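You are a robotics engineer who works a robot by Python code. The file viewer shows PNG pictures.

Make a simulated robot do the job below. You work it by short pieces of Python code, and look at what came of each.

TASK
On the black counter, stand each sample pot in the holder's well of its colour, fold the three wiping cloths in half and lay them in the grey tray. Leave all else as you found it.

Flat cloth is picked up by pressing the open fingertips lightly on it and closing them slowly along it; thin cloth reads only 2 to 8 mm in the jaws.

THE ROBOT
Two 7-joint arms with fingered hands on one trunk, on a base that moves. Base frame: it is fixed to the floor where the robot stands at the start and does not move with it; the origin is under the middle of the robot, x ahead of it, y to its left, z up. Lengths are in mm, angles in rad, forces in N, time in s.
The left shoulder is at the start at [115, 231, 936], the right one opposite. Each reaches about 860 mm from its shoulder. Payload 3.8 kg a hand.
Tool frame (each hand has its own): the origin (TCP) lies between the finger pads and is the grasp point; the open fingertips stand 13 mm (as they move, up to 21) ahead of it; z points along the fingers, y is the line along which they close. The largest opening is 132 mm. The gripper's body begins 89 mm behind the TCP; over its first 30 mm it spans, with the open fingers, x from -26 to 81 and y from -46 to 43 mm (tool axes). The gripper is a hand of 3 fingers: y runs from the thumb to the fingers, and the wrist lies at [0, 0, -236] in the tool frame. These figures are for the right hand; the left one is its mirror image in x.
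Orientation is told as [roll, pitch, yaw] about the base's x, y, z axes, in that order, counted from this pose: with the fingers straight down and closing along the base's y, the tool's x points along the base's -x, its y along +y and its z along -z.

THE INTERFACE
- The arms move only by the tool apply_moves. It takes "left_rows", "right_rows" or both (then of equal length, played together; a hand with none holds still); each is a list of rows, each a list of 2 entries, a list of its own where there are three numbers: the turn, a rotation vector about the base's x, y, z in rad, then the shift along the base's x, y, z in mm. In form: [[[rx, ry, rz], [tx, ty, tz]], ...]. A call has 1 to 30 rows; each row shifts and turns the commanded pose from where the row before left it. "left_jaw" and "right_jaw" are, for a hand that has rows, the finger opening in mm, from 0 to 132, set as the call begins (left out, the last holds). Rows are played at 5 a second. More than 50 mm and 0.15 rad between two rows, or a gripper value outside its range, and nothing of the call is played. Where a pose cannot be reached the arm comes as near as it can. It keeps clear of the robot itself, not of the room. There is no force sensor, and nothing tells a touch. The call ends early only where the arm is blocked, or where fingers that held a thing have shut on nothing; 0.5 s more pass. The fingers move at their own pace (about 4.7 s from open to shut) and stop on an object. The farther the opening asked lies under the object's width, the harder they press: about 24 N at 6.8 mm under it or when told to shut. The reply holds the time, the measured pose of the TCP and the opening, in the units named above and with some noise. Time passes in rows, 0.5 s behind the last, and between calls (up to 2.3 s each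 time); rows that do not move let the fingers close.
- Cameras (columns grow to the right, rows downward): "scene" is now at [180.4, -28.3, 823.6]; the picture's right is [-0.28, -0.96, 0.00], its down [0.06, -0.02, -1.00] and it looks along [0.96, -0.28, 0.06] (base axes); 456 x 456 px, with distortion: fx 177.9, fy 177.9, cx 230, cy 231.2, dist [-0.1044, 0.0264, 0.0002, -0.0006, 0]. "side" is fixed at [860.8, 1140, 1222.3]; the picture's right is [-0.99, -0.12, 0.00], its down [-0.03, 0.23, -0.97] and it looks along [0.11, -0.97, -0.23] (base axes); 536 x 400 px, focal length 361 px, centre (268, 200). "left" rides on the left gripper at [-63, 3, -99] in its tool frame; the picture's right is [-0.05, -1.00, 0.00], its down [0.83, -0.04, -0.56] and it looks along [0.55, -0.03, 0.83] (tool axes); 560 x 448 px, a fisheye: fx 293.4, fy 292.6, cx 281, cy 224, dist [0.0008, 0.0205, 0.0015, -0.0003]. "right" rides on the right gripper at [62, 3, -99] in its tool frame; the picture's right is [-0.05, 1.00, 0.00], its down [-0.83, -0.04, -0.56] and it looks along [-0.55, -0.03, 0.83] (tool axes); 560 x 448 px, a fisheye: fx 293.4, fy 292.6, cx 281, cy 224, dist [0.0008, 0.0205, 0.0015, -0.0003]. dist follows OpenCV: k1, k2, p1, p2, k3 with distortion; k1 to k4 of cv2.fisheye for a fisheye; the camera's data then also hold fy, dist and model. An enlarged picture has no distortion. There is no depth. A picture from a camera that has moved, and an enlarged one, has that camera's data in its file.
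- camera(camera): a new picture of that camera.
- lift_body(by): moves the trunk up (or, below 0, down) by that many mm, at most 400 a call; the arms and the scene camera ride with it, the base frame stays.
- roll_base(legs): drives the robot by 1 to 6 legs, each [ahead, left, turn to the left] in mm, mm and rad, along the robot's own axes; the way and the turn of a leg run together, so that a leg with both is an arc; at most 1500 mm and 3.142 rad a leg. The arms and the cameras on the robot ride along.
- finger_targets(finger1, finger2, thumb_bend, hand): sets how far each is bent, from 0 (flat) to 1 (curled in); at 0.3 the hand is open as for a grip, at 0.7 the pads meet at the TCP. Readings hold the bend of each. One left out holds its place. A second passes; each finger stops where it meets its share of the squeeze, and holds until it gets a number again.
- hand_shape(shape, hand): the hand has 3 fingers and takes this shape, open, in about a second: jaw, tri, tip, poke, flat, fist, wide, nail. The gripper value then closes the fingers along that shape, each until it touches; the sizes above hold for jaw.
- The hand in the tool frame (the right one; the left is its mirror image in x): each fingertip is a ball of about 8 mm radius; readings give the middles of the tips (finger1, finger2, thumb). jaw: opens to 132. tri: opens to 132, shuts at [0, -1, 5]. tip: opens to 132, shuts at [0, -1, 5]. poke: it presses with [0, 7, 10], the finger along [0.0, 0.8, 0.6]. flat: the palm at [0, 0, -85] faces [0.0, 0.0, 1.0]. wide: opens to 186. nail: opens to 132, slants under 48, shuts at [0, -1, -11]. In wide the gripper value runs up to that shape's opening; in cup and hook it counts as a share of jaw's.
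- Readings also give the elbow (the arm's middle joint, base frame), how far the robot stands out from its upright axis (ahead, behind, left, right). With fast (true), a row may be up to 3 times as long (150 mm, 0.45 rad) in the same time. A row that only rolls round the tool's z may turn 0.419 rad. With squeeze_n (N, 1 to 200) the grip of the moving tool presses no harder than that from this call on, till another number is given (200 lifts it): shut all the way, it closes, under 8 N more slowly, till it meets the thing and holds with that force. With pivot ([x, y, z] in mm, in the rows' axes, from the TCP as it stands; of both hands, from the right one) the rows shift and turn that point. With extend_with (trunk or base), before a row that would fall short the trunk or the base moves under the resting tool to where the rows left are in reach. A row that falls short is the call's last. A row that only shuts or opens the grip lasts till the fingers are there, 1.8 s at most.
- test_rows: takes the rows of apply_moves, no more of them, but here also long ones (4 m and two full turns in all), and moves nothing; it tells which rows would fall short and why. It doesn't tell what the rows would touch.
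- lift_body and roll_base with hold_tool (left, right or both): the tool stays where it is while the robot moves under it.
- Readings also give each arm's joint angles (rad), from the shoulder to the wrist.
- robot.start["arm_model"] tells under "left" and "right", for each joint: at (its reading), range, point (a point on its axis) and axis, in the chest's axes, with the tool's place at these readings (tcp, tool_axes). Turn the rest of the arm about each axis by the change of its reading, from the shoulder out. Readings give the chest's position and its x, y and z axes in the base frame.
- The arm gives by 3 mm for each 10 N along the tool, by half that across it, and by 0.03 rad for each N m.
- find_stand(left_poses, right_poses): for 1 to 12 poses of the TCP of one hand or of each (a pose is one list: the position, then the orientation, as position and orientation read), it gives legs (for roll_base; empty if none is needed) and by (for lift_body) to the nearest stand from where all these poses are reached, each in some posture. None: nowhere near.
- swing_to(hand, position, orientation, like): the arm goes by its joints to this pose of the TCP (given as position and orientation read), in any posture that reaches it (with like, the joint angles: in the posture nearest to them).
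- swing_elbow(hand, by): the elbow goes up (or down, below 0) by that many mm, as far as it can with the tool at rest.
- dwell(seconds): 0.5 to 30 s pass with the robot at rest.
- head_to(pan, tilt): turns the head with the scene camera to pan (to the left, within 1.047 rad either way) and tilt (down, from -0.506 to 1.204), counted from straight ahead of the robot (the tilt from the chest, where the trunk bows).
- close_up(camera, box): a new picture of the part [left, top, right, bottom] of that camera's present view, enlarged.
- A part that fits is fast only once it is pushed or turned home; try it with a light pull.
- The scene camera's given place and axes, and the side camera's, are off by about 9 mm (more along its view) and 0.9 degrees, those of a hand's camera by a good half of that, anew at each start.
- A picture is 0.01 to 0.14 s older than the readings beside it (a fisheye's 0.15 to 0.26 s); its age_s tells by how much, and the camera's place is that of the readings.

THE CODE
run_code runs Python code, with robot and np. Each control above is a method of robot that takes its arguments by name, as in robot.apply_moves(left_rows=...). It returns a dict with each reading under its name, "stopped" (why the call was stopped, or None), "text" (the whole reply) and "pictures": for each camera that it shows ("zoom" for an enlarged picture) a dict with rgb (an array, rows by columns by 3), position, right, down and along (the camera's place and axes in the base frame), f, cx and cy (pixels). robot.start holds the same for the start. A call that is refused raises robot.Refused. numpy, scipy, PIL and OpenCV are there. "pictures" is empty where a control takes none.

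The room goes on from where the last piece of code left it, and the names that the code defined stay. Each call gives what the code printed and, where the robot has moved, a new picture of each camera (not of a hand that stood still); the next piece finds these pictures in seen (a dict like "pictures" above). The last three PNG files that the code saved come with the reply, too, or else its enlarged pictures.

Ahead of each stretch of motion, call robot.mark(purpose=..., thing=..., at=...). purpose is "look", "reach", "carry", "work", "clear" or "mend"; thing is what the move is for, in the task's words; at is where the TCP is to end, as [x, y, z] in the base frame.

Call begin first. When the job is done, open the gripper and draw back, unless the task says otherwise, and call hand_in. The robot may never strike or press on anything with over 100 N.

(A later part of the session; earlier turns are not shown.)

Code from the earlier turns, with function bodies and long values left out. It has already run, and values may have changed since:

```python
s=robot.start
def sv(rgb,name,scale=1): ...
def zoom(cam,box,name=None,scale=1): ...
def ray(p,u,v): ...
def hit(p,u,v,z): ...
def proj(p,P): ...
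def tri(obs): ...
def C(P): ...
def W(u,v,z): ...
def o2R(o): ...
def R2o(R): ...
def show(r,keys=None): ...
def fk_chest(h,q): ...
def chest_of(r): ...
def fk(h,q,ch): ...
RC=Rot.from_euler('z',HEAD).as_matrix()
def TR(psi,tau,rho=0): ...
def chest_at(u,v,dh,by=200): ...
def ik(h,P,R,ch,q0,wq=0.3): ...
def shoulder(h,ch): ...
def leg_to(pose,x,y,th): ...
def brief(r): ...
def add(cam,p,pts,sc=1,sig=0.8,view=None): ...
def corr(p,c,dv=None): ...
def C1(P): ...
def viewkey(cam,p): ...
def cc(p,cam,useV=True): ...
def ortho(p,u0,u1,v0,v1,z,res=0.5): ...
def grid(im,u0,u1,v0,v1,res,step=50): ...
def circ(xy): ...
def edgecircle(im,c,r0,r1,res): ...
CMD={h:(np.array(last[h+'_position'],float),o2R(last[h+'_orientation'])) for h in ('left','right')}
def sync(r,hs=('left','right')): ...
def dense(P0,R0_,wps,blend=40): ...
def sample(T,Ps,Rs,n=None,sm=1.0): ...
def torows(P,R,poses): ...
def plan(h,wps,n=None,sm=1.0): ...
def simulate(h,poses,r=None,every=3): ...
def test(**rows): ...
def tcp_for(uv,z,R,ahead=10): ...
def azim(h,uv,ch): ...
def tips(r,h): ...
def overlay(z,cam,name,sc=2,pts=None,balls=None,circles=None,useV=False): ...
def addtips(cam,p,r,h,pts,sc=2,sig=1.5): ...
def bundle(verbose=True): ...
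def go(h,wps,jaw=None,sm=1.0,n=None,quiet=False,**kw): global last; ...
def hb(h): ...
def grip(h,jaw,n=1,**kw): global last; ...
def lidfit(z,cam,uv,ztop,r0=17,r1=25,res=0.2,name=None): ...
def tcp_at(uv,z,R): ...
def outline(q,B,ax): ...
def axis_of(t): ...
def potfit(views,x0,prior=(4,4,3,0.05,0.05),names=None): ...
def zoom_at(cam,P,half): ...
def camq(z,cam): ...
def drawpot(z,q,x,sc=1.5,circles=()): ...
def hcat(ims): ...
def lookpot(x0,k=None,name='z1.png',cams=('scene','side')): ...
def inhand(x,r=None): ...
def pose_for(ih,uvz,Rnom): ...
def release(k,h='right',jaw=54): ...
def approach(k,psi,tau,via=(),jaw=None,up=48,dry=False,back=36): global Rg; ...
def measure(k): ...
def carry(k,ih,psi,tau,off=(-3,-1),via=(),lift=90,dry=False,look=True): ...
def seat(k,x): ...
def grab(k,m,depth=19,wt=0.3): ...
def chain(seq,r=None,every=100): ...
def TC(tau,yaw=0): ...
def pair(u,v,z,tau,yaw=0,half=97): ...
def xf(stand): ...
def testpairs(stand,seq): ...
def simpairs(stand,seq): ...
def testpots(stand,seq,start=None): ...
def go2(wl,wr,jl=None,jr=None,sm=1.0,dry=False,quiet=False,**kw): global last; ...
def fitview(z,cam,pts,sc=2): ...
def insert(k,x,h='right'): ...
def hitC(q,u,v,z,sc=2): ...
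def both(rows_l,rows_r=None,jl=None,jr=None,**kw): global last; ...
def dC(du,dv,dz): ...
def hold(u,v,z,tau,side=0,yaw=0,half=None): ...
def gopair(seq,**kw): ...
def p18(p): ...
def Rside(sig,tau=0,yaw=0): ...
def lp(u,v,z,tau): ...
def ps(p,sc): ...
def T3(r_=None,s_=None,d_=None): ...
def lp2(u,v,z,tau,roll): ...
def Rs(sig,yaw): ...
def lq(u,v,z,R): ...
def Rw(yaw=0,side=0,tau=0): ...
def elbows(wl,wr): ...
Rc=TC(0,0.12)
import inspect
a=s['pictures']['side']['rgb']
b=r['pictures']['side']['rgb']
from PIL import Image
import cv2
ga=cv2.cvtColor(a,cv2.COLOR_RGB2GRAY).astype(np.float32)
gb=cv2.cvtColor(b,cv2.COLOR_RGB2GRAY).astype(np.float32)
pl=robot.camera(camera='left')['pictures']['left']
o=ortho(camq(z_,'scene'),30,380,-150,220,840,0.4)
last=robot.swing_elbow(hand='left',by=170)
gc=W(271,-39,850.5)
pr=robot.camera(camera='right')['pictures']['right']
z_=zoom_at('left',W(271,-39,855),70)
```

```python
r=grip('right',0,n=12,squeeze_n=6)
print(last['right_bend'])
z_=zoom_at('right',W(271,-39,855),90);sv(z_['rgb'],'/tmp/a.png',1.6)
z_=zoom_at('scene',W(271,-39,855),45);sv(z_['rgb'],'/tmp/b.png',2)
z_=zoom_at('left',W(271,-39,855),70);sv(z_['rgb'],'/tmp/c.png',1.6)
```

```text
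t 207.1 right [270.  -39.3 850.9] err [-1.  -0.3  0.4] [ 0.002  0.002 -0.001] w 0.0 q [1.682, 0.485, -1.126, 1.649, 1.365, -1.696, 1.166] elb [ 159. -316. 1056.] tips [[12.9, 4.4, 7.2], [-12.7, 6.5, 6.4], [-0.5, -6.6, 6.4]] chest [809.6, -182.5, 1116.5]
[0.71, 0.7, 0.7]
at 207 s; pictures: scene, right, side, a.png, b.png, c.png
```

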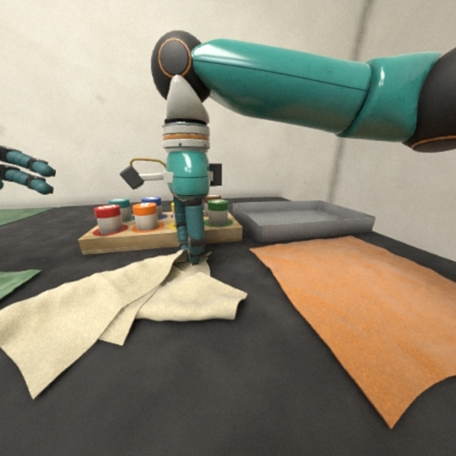

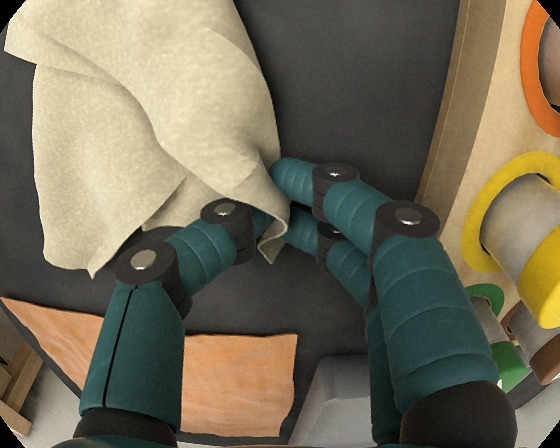

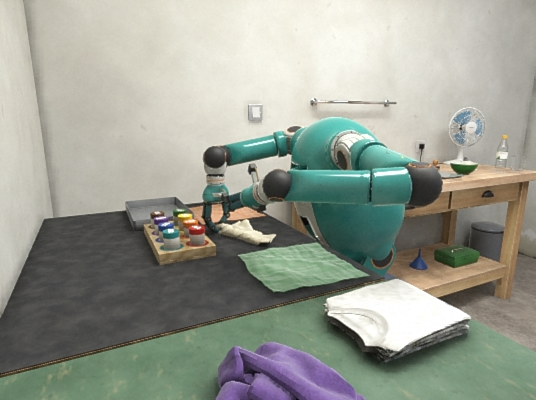

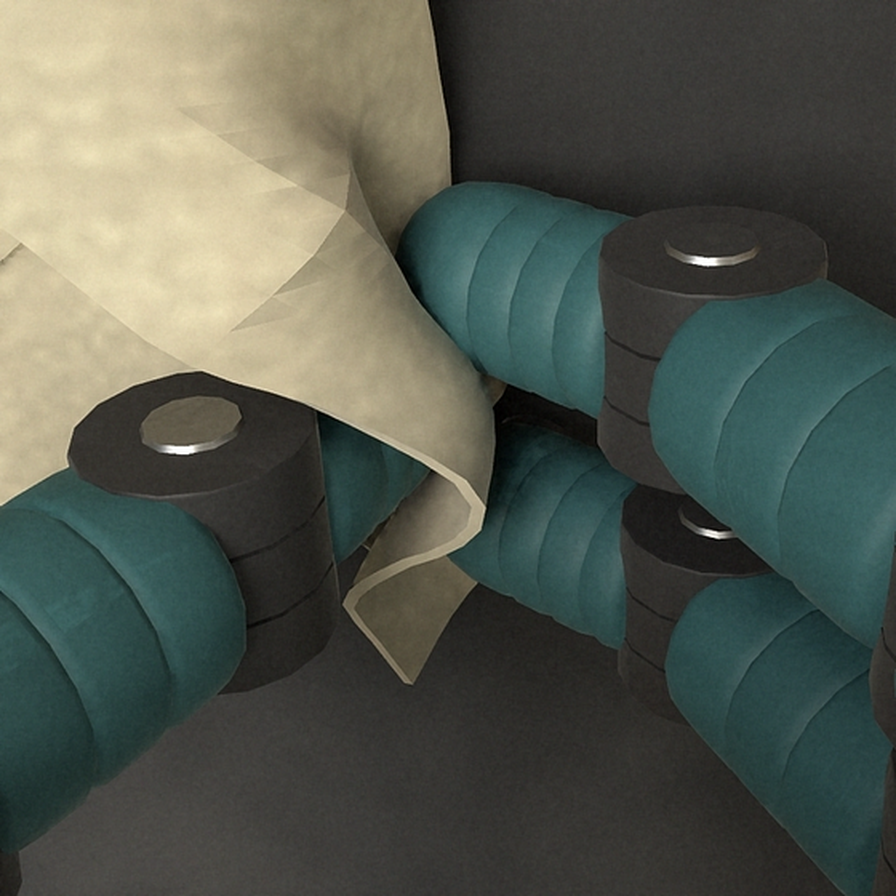

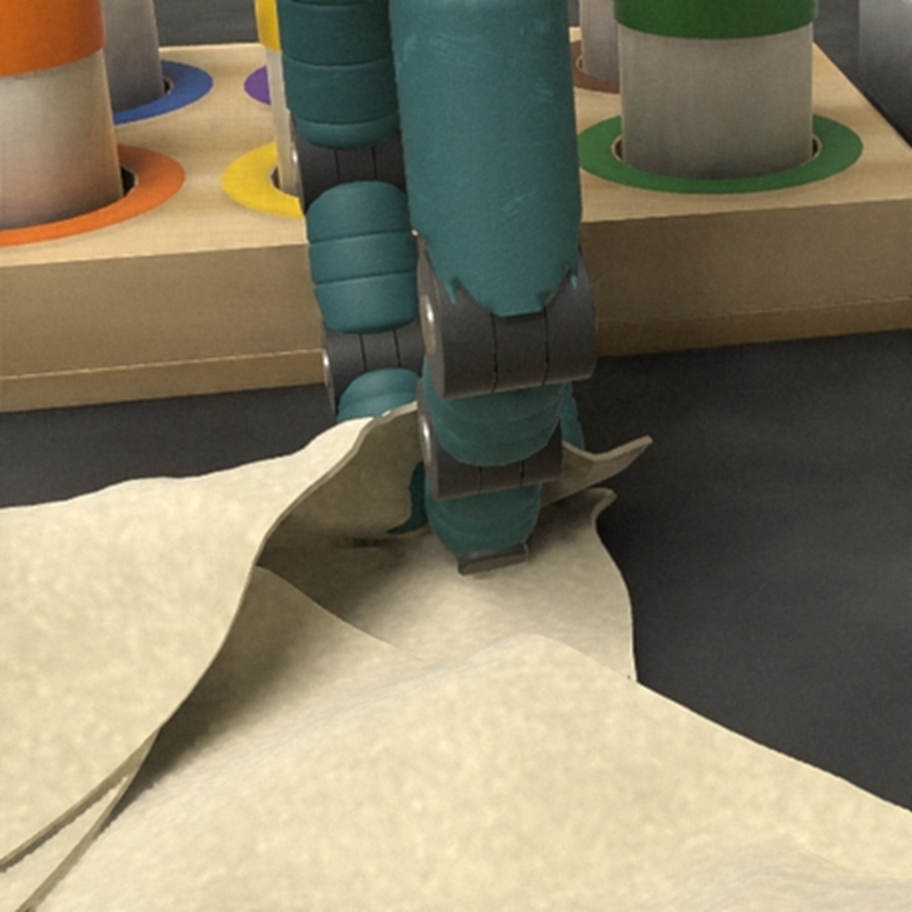

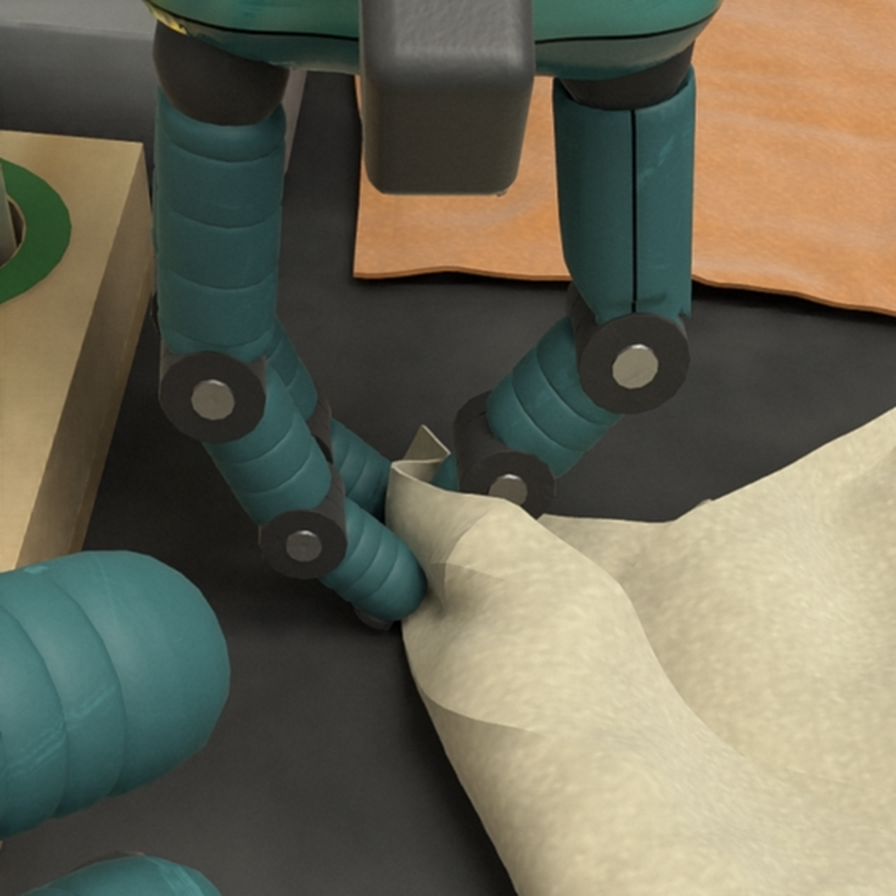

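```python
def simw(h,w,start=None,q=None,verbose=True):
    q=np.array(last[h+'_joint angles']) if q is None else q;ch=chest_of(last);lo=[1e9,1e9];E=0;mx=0
    start=start or CMD[h]
    for p,R in sample(*dense(*start,w)):
        q2,e=ik(h,p,R,ch,q);mx=max(mx,np.abs(q2-q).max());q=q2;pts=fk(h,q,ch)[2];lo=[min(lo[0],pts[3][2]),min(lo[1],pts[5][2])];E=max(E,e)
    if verbose: print(h,'lowest elbow, wrist',np.round(lo),'err',round(E,1),'max dq',round(mx,2),'end q',np.round(q,2),'elb',C(pts[3]))
    return q,(w[-1][0],w[-1][1]),lo,E
wr1=[(W(268,-36,900),Rc,20),(W(245,-15,1040),TC(0.3,0.1),38),(W(245,-10,1205),TC(0.7,0.0),38)]
qr,er,_,_=simw('right',wr1)
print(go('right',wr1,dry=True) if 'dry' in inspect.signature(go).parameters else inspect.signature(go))
wl1=[(W(245,30,995),Rside(-1.2),25)]
ql,el,_,_=simw('left',wl1)
def pr2(u,v,z,tau,half=107,yaw=0): return pair(u,v,z,tau,yaw,half)
seq=[(240,-60,1130,0.45),(240,-260,1135,0.55),(300,-328,1130,0.65),(380,-328,1085,0.72),(485,-328,965,0.75),(450,-328,930,0.7),(385,-328,856,0.55)]
for a_ in seq:
    p=pr2(*a_);print(a_)
    ql,el,_,_=simw('left',[(*p['left'],35)],el,ql);qr,er,_,_=simw('right',[(*p['right'],35)],er,qr)
```

```text
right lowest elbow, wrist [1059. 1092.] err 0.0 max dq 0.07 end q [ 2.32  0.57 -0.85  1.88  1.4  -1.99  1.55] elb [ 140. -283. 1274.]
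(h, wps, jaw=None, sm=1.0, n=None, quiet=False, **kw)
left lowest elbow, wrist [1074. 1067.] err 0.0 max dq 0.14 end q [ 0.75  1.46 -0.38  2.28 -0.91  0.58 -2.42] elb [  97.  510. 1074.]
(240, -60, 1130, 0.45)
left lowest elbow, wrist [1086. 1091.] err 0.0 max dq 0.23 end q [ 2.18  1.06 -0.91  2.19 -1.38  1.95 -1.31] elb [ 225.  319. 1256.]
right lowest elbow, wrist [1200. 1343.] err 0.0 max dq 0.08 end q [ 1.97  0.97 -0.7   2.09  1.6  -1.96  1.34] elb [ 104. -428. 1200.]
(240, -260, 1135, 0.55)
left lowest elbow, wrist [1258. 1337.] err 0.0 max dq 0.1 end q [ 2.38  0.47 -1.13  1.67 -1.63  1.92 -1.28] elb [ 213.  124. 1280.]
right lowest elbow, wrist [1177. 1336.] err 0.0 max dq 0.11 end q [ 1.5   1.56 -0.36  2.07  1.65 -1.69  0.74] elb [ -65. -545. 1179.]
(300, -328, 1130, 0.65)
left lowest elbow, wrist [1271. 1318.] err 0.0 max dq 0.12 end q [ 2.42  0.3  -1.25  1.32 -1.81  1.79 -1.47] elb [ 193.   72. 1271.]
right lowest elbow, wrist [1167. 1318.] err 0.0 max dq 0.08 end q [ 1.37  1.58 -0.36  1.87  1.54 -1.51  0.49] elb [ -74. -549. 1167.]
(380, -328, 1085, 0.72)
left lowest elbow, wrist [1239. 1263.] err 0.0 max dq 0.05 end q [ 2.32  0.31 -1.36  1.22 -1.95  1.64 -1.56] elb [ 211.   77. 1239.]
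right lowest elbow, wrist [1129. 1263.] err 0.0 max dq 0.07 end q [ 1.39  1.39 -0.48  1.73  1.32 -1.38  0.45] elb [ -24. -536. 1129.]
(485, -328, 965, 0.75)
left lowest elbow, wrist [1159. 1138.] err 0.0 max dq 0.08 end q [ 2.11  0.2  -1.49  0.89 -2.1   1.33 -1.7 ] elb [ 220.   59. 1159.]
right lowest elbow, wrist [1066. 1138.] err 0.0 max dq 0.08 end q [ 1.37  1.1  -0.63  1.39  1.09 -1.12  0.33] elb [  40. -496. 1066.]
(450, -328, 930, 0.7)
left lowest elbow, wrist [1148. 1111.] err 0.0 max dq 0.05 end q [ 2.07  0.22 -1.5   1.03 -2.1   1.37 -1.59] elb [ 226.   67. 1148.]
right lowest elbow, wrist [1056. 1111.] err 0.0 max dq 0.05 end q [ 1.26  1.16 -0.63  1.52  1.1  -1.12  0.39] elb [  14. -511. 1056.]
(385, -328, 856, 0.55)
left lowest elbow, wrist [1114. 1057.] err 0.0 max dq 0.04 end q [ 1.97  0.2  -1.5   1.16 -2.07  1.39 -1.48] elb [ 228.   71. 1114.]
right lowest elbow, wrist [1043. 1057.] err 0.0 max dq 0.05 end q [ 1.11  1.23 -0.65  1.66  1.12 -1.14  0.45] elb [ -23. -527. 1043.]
at 207 s; pictures: none, as the robot has not moved
```

```python
wr1=[(W(268,-36,900),Rc,18),(W(248,-15,1040),TC(0.4,0.1),34),(W(250,-10,1200),TC(0.85,0.0),34)]
qr,er,lo,E=simw('right',wr1)
assert E<1 and min(lo)>1000
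robot.mark(purpose='mend',thing='white wiping cloth: lift it so that it hangs open',at=[float(x) for x in wr1[-1][0]])
r=go('right',wr1)
z_=zoom_at('right',CMD['right'][0],90);sv(z_['rgb'],'/tmp/a.png',1.4)
pl=robot.camera(camera='left')['pictures']['left'];sv(pl['rgb'],'/tmp/b.png',1.8)
z_=zoom_at('side',W(245,0,1030),80);sv(z_['rgb'],'/tmp/c.png',2)
```

```text
right lowest elbow, wrist [1058. 1092.] err 0.0 max dq 0.08 end q [ 2.29  0.57 -0.88  2.    1.25 -1.99  1.6 ] elb [ 143. -287. 1266.]
t 210.4 right [ 249.1  -11.  1200.7] err [-0.9 -1.   0.7] [-0.     0.002  0.002] w 0.0 q [2.491, 0.705, -1.115, 2.011, 1.41, -1.738, 1.658] elb [ 104. -307. 1325.] tips [[12.9, 4.4, 7.2], [-12.7, 6.5, 6.4], [-0.5, -6.6, 6.4]] chest [809.3, -182.7, 1117.2]
at 211 s; pictures: scene, right, side, a.png, b.png, c.png
```

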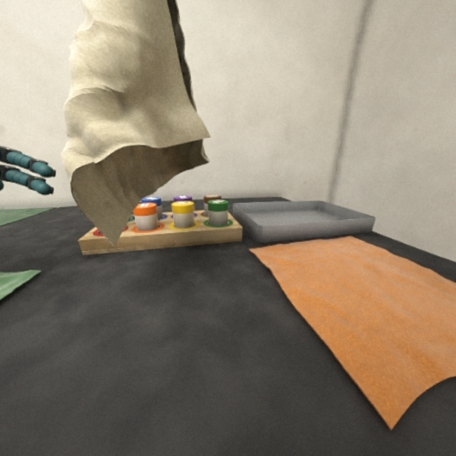

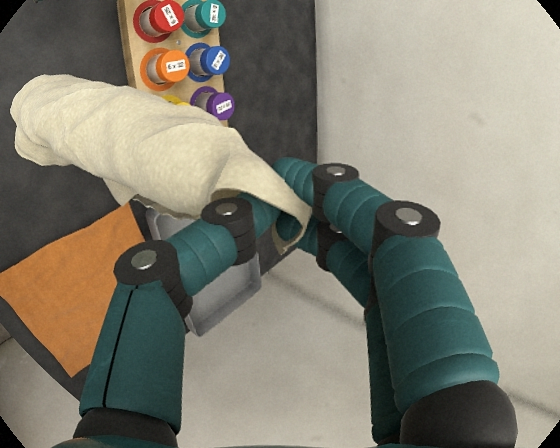

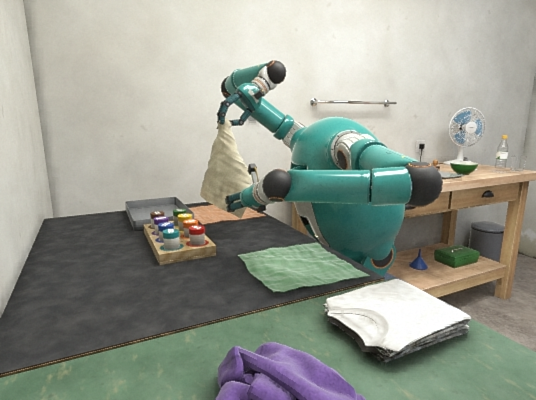

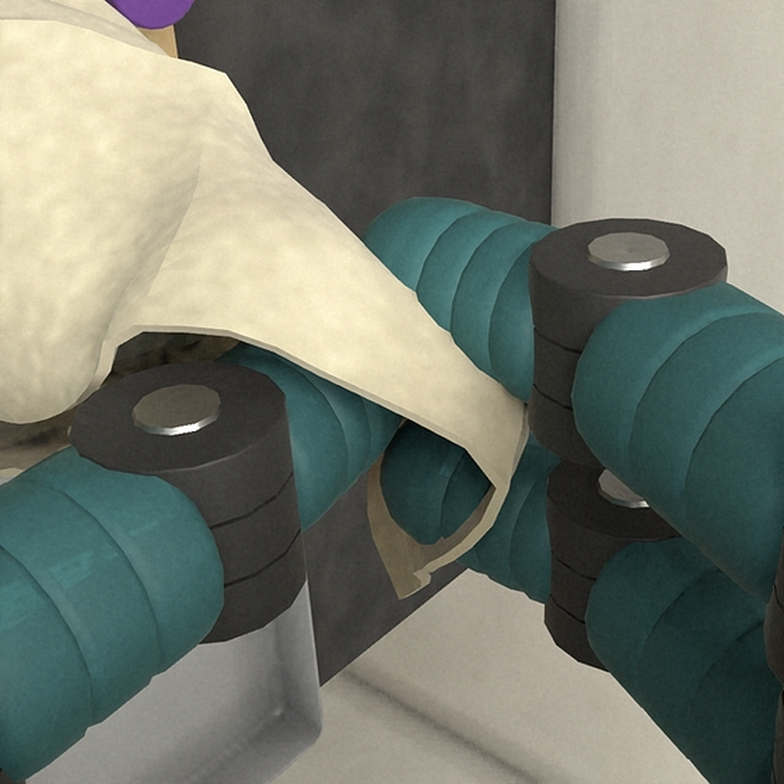

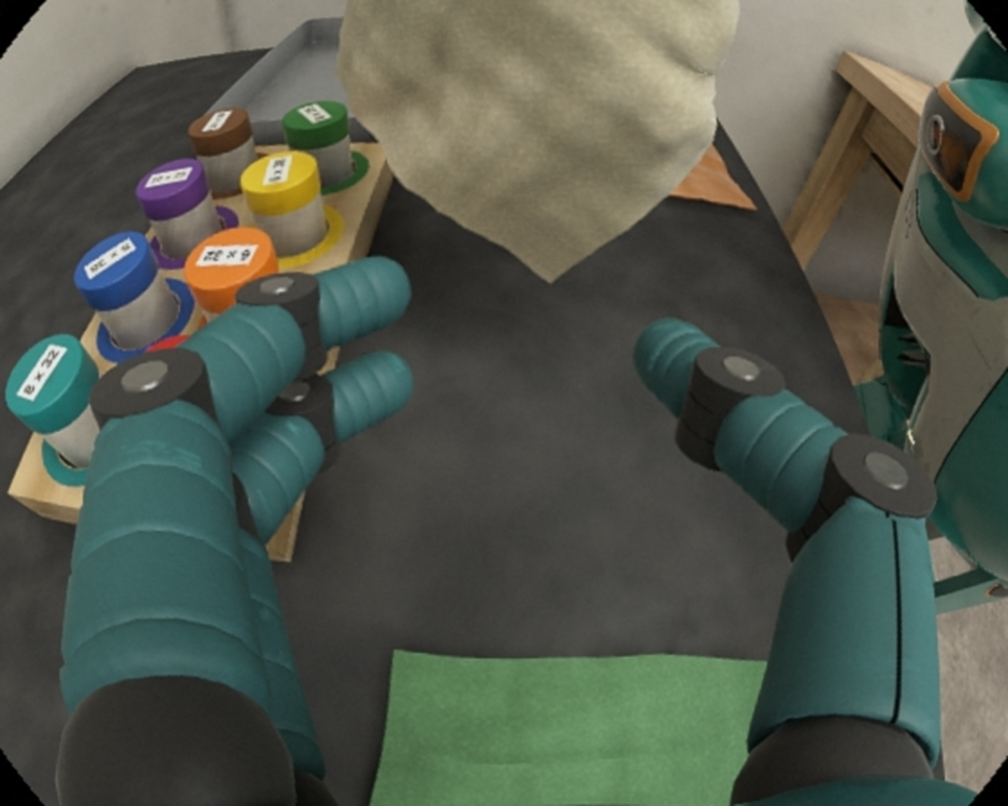

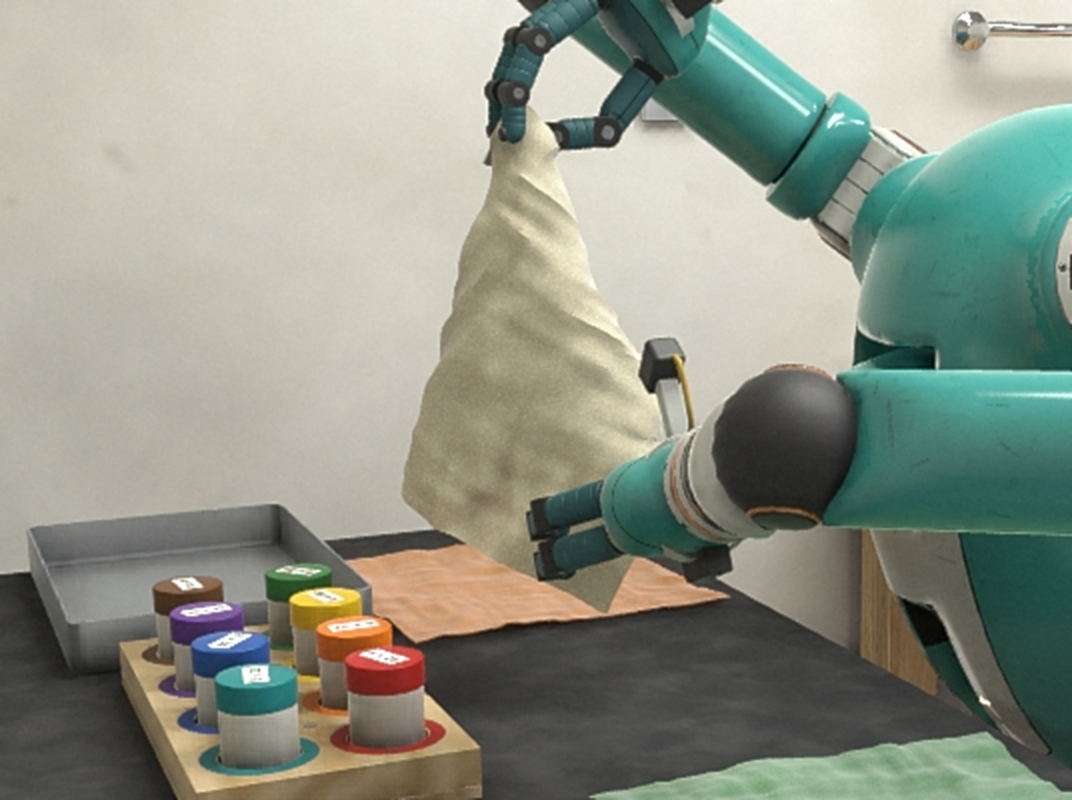

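```python
zs=zoom('scene',[20,0,280,260]);zd=zoom_at('side',W(245,0,1030),80);pr=robot.camera(camera='right')['pictures']['right'];pl=robot.camera(camera='left')['pictures']['left']
qs=camq(zs,'scene');qd=camq(zd,'side');qa=cc(pr,'right',False);ql_=cc(pl,'left',False)
sv(zs['rgb'],'/tmp/a.png',2);sv(zd['rgb'],'/tmp/b.png',2);sv(pr['rgb'],'/tmp/c.png',1.8)
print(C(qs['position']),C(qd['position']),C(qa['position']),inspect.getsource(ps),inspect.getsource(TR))
```

```text
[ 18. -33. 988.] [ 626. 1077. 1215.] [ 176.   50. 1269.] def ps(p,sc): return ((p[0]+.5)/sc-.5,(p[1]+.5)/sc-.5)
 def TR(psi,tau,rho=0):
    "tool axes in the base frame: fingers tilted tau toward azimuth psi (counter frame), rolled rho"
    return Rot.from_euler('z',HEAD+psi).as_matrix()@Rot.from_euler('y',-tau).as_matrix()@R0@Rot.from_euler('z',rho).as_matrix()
at 213 s; pictures: a.png, b.png, c.png
```

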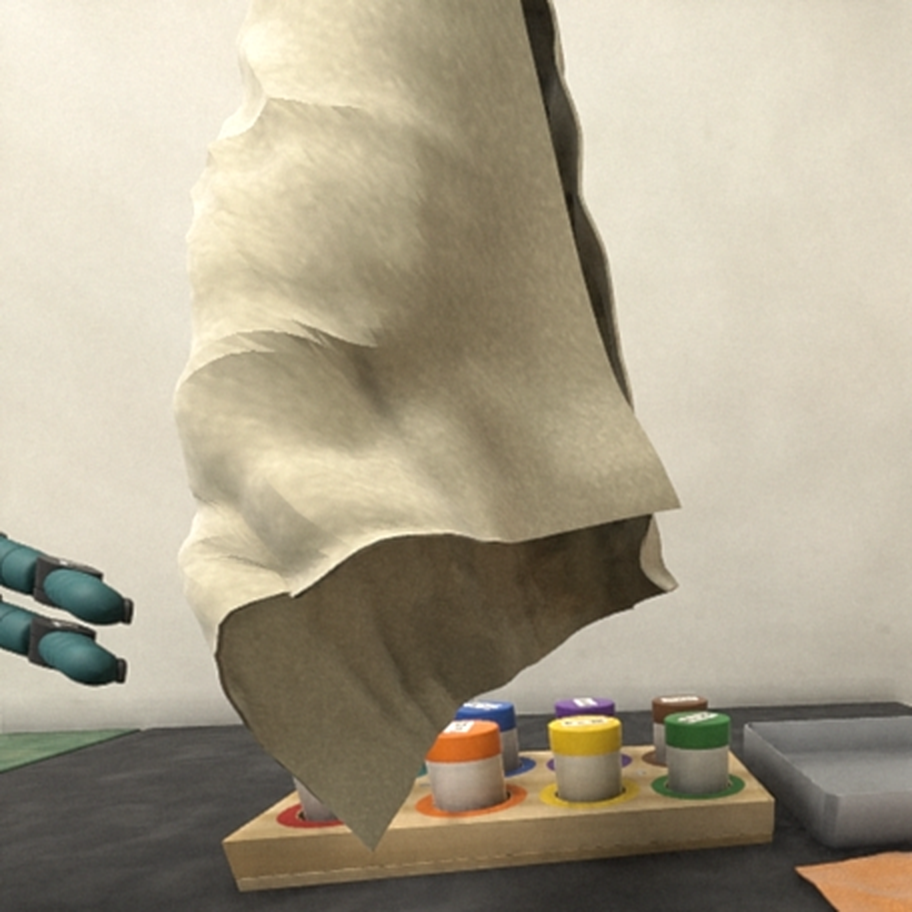

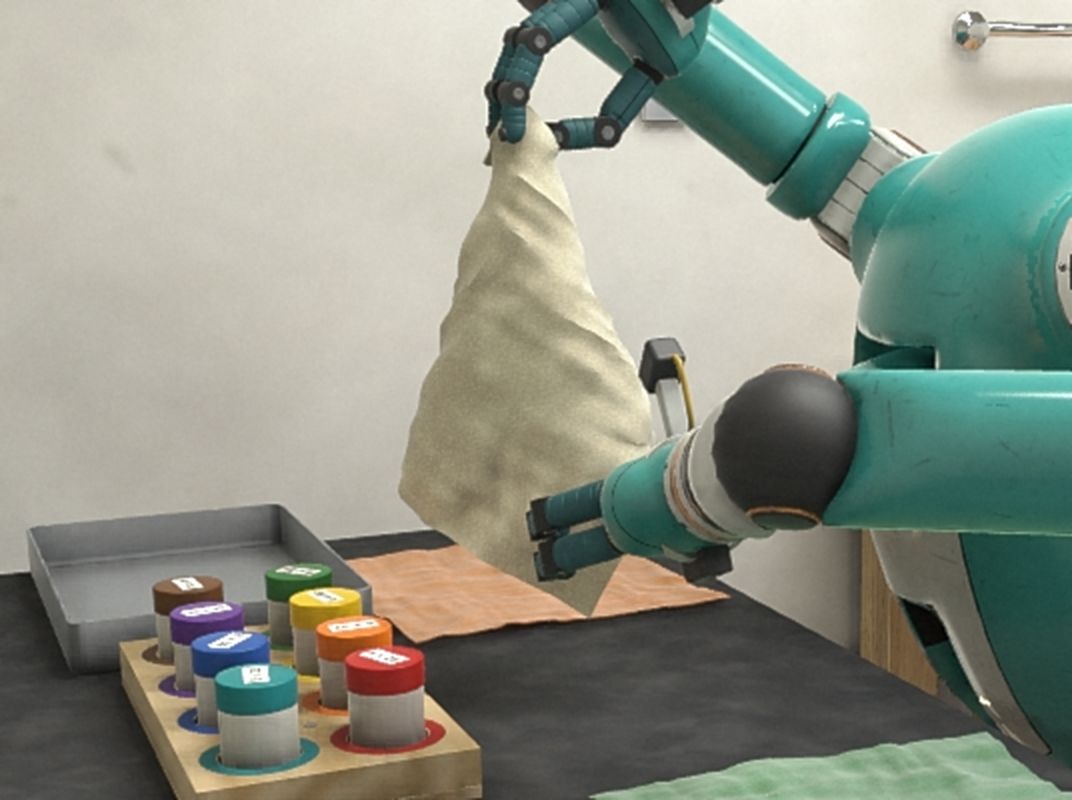

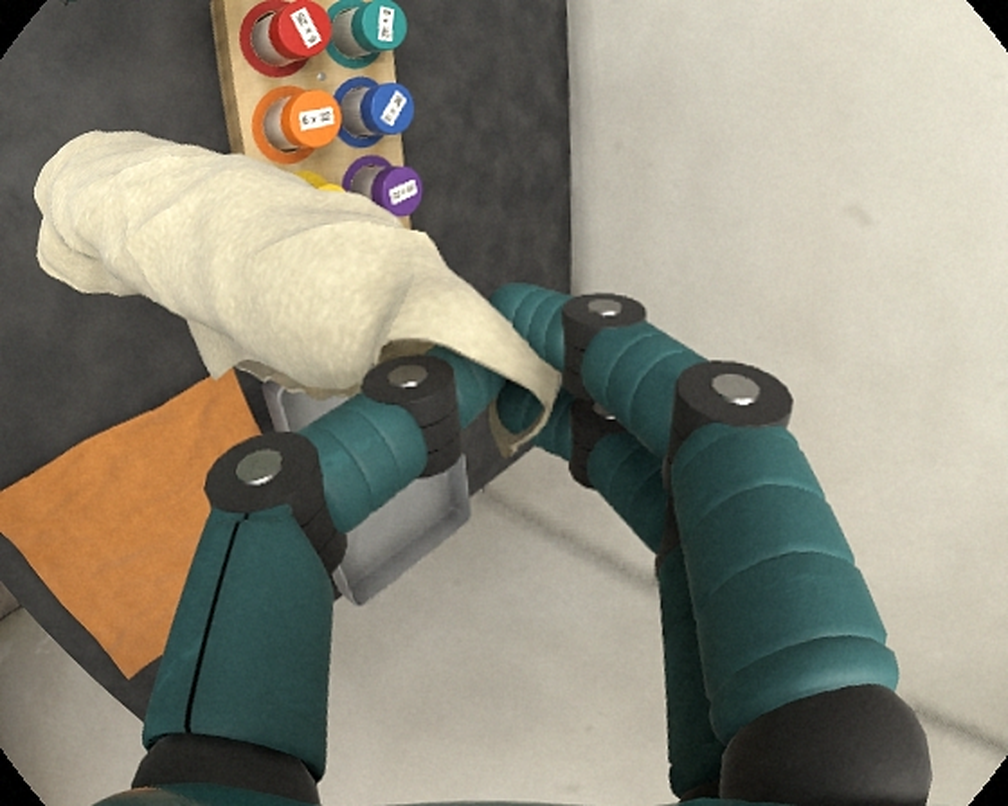

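```python
print('B',T3(None,(374,851),(590,618)))
print('D',T3(None,(677,588),(400,492)))
print('A?',T3((218,377),(680,507),None))
print('D?',T3((218,377),(677,588),None))
print('nearest rim?',T3((60,280),(295,595),None), T3((45,190),(215,650),None))
for nm,p in dict(A=(680,507),r1=(510,541),r2=(400,534),r3=(295,595),r4=(218,625),e1=(630,410),e2=(575,240),e3=(520,0)).items():
    o,d=ray(qs,*ps(p,2));print(nm,[ (C(o+d*t).tolist(),round(float(np.linalg.norm(o+d*t-tips(last,'right').mean(0))))) for t in (130,170,210,250)])
```

```text
B (array([233.5,  48.9, 899.1]), [0.8, 0.8])
D (array([318.8, -76.5, 978.7]), [13.5, 13.5])
A? (array([ 232.6,  -67.1, 1016.2]), [0.7, 0.7])
D? (array([238.2, -71.7, 992.7]), [5.1, 5.1])
nearest rim? (array([171.9,  16.7, 988.8]), [11.7, 11.7]) (array([181.6,  50. , 974.8]), [2.2, 2.2])
A [([145.0, -54.0, 1005.0], 226), ([184.0, -60.0, 1010.0], 206), ([223.0, -66.0, 1015.0], 193), ([262.0, -73.0, 1021.0], 187)]
r1 [([147.0, -20.0, 998.0], 227), ([186.0, -16.0, 1001.0], 208), ([226.0, -12.0, 1004.0], 196), ([266.0, -8.0, 1007.0], 191)]
r2 [([143.0, -1.0, 998.0], 229), ([182.0, 8.0, 1001.0], 210), ([221.0, 18.0, 1004.0], 198), ([259.0, 28.0, 1007.0], 194)]
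r3 [([138.0, 16.0, 987.0], 242), ([175.0, 31.0, 987.0], 229), ([212.0, 46.0, 987.0], 222), ([249.0, 61.0, 987.0], 222)]
r4 [([133.0, 26.0, 982.0], 250), ([169.0, 44.0, 981.0], 239), ([205.0, 62.0, 979.0], 235), ([240.0, 80.0, 978.0], 238)]
e1 [([143.0, -44.0, 1020.0], 212), ([182.0, -48.0, 1030.0], 186), ([220.0, -51.0, 1040.0], 166), ([259.0, -55.0, 1050.0], 154)]
e2 [([136.0, -36.0, 1041.0], 198), ([173.0, -37.0, 1057.0], 165), ([209.0, -38.0, 1073.0], 135), ([246.0, -39.0, 1089.0], 112)]
e3 [([126.0, -31.0, 1059.0], 190), ([160.0, -31.0, 1081.0], 152), ([193.0, -30.0, 1103.0], 114), ([226.0, -30.0, 1125.0], 80)]
at 213 s; pictures: none, as the robot has not moved
```

```python
def trows(h,w,sm=1.0):
    poses=sample(*dense(*CMD[h],w),sm=sm);return torows(*CMD[h],poses)
for tau in (0.2,0.35,0.5):
    w=[(W(240,-25,1185),TR(0,(0.85+tau)/2,np.pi/2+0.9),30),(W(230,-45,1168),TR(0,tau,np.pi/2+1.8),30),(W(225,-55,1165),TR(0,tau,np.pi/2+2.6),30)]
    R=w[-1][1];print(np.round(R.T@RC,2) if 0 else np.round(RC.T@R,2))
    simw('right',w);rows=trows('right',w);print(len(rows),robot.test_rows(right_rows=rows[:30])['text'])
print(np.round(RC.T@CMD['right'][1],2))
```

```text
[[ 0.51 -0.84  0.2 ]
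 [-0.86 -0.52 -0.  ]
 [ 0.1  -0.17 -0.98]]
right lowest elbow, wrist [1307. 1357.] err 82.8 max dq 0.33 end q [ 2.95  0.64 -2.21  1.36  2.81 -1.41  2.98] elb [  30. -259. 1408.]
23 right hand would fall short: row 18, 19, 20, 21, 22 (row 18: joint 1, 7 at its end (1 is at the shoulder); short by 2.0 mm and 0.122 rad; another posture of the arm reaches the last pose; with extend_with the robot looks for a place from which the rows are in reach)
right fingertips at the last pose, as now bent (base frame): [[1162.0, -36.0, 1159.0], [1140.0, -26.0, 1157.0], [1156.0, -20.0, 1160.0]]
[[ 0.48 -0.8   0.34]
 [-0.86 -0.52  0.  ]
 [ 0.18 -0.29 -0.94]]
right lowest elbow, wrist [1307. 1357.] err 99.0 max dq 0.35 end q [ 2.95  0.76 -2.15  1.5   2.71 -1.26  2.98] elb [  20. -294. 1409.]
22 right hand would fall short: row 16, 17, 18, 19, 20, 21 (row 16: joint 1, 7 at its end (1 is at the shoulder); short by 3.0 mm and 0.122 rad; another posture of the arm reaches the last pose; with extend_with the robot looks for a place from which the rows are in reach)
right fingertips at the last pose, as now bent (base frame): [[1162.0, -36.0, 1159.0], [1141.0, -26.0, 1156.0], [1156.0, -20.0, 1162.0]]
[[ 0.45 -0.75  0.48]
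 [-0.86 -0.52  0.  ]
 [ 0.25 -0.41 -0.88]]
right lowest elbow, wrist [1306. 1356.] err 113.9 max dq 0.59 end q [ 2.95  0.88 -2.1   1.64  2.61 -1.11  2.98] elb [   7. -330. 1406.]
22 right hand would fall short: row 14, 15, 16, 17, 18, 19, 20, 21 (row 14: joint 1, 7 at its end (1 is at the shoulder); short by 3.0 mm and 0.07 rad; another posture of the arm reaches the last pose; with extend_with the robot looks for a place from which the rows are in reach)
right fingertips at the last pose, as now bent (base frame): [[1163.0, -35.0, 1160.0], [1142.0, -25.0, 1154.0], [1157.0, -19.0, 1163.0]]
[[-0.    0.66  0.75]
 [ 1.    0.    0.  ]
 [-0.    0.75 -0.66]]
at 214 s; pictures: scene, side
```

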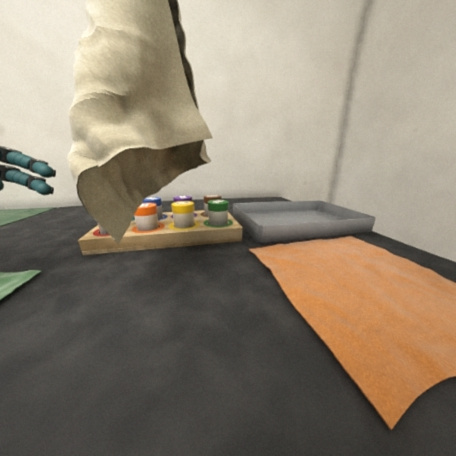

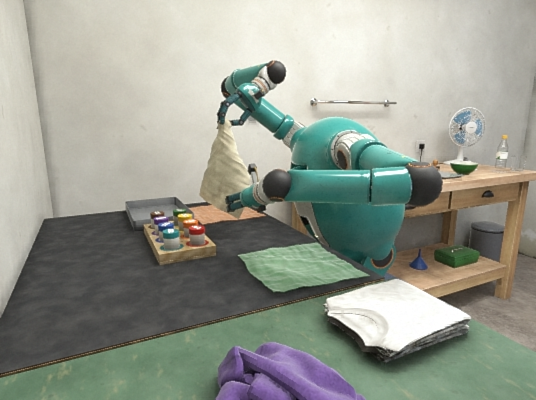

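```python
for tau in (0.2,0.35,0.5):
    w=[(W(240,-25,1185),TR(0,(0.85+tau)/2,np.pi/2-0.9),30),(W(230,-45,1168),TR(0,tau,np.pi/2-1.8),30),(W(225,-55,1165),TR(0,tau,np.pi/2-2.6),30)]
    R=w[-1][1];print(np.round(RC.T@R,2))
    simw('right',w);rows=trows('right',w);print(len(rows),robot.test_rows(right_rows=rows[:30])['text'])
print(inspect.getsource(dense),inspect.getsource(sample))
```

```text
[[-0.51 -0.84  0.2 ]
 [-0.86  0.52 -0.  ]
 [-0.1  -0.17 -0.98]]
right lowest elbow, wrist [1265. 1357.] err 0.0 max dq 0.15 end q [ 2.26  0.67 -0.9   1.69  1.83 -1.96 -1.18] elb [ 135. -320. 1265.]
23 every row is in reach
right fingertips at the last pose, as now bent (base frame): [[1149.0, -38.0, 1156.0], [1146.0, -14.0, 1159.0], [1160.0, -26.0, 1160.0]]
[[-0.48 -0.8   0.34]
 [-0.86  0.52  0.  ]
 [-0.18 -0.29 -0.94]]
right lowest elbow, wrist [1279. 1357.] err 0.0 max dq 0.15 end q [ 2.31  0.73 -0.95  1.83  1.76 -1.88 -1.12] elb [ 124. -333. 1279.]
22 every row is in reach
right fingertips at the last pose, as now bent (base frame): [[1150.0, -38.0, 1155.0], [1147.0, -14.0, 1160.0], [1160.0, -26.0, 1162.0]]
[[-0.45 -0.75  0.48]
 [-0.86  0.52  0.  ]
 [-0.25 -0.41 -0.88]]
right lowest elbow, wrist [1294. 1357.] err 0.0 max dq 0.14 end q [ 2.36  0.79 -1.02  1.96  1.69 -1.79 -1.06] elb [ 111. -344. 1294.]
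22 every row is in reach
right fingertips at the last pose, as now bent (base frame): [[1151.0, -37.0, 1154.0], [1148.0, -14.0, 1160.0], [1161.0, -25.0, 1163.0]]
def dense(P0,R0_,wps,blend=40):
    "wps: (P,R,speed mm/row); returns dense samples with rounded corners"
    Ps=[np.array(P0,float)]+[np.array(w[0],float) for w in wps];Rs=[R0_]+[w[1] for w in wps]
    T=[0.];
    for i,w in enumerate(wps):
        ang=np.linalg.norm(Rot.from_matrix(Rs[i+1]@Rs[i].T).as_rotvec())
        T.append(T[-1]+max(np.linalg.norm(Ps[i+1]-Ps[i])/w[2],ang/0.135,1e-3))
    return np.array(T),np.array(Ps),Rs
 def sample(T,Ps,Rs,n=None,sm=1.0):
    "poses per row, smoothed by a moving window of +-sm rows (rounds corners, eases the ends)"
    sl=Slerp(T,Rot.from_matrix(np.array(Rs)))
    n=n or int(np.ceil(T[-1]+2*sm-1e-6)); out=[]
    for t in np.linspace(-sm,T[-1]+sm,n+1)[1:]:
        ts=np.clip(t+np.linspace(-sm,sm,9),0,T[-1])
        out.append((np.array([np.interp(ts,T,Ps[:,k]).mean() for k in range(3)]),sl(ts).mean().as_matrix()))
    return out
at 214 s; pictures: scene, side
```

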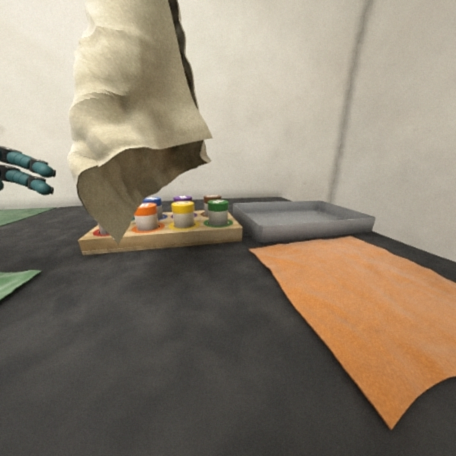

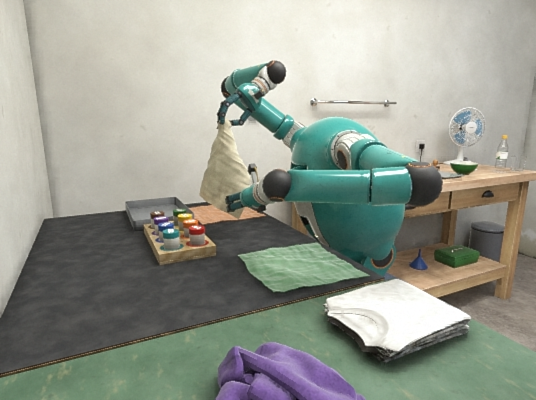

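```python
tau=0.3
w=[(W(242,-20,1188),TR(0,0.5,np.pi/2-0.8),30),(W(232,-35,1177),TR(0,tau,np.pi/2-1.7),30),(W(225,-45,1175),TR(0,tau,np.pi/2-2.6),30)]
q_,e_,lo,E=simw('right',w);assert E<1 and min(lo)>1000
robot.mark(purpose='mend',thing='white wiping cloth: turn its free corner to the left hand',at=[float(x) for x in w[-1][0]])
r=go('right',w)
def look3(P=None):
    global qs,qd,qa,ql_,zs,zd,pr,pl
    zs=zoom('scene',[40,0,300,260]);zd=zoom_at('side',W(235,-30,1010),80);pr=robot.camera(camera='right')['pictures']['right'];pl=robot.camera(camera='left')['pictures']['left']
    qs=camq(zs,'scene');qd=camq(zd,'side');qa=cc(pr,'right',False);ql_=cc(pl,'left',False)
    sv(zs['rgb'],'/tmp/a.png',2);sv(zd['rgb'],'/tmp/b.png',2);sv(pl['rgb'],'/tmp/c.png',1.8)
look3()
```

```text
right lowest elbow, wrist [1276. 1358.] err 0.0 max dq 0.15 end q [ 2.31  0.67 -0.91  1.74  1.78 -1.94 -1.14] elb [ 131. -316. 1276.]
t 219.1 right [ 224.7  -45.9 1174.8] err [-0.3 -0.9 -0.2] [-0.002  0.002  0.   ] w 0.0 q [2.449, 0.761, -1.127, 1.745, 1.897, -1.765, -1.192] elb [ 104. -327. 1316.] tips [[12.9, 4.4, 7.2], [-12.7, 6.5, 6.4], [-0.5, -6.6, 6.4]] chest [809.6, -182.7, 1117.8]
at 219 s; pictures: scene, right, side, a.png, b.png, c.png
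```

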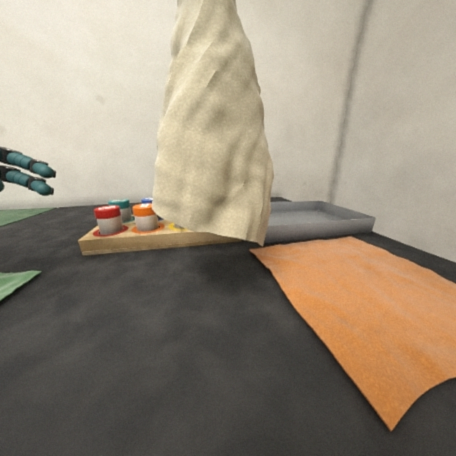

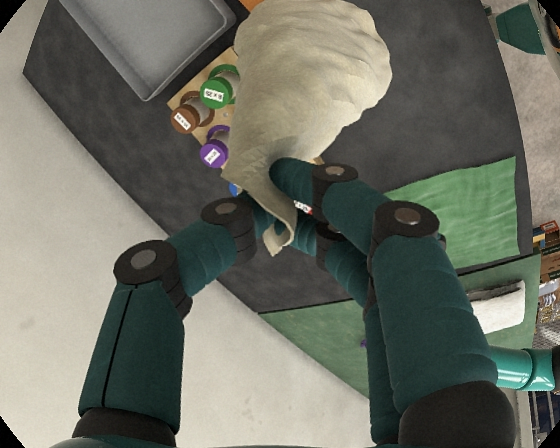

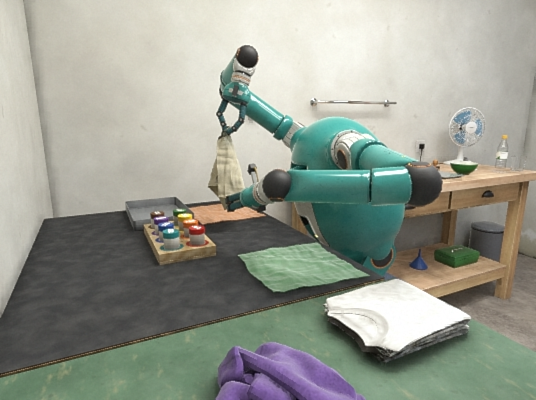

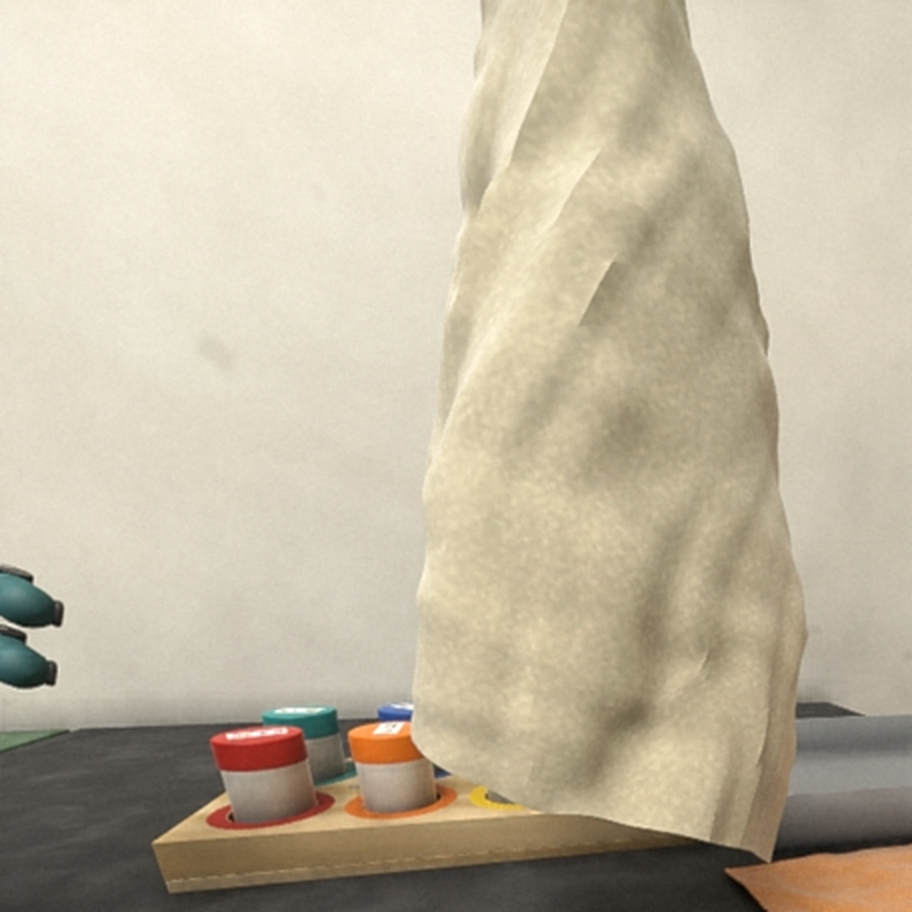

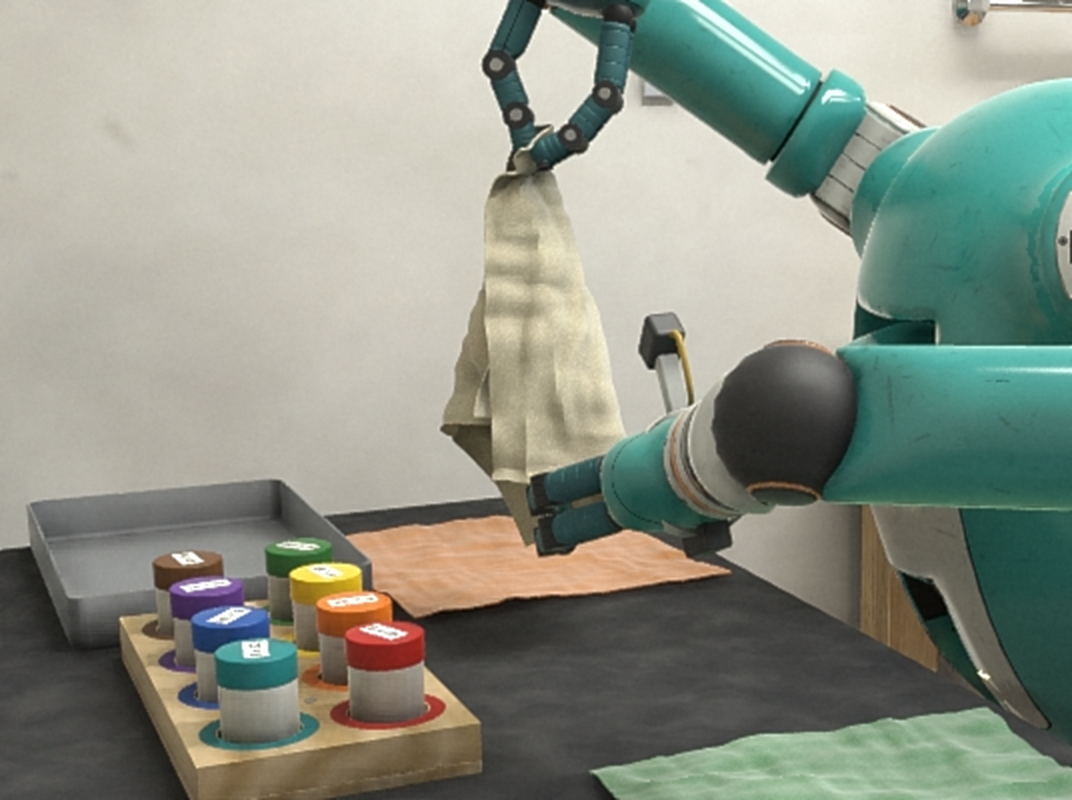

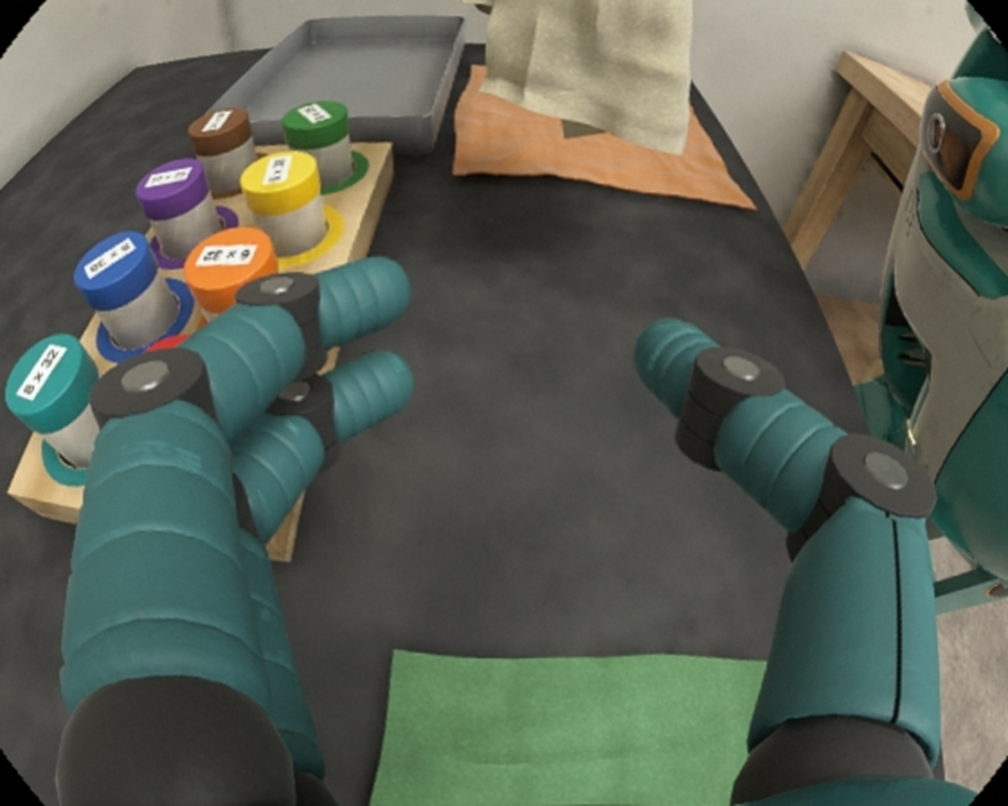

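```python
look3()
z1=zoom('side',[200,160,256,215]);sv(z1['rgb'],'/tmp/a.png',2);q1=camq(z1,'side')
z2=zoom('left',[230,0,410,144]);sv(z2['rgb'],'/tmp/b.png',1.8);q2=cc(z2,'left',False)
sv(pr['rgb'],'/tmp/c.png',1.8)
```

```text
at 220 s; pictures: a.png, b.png, c.png
```

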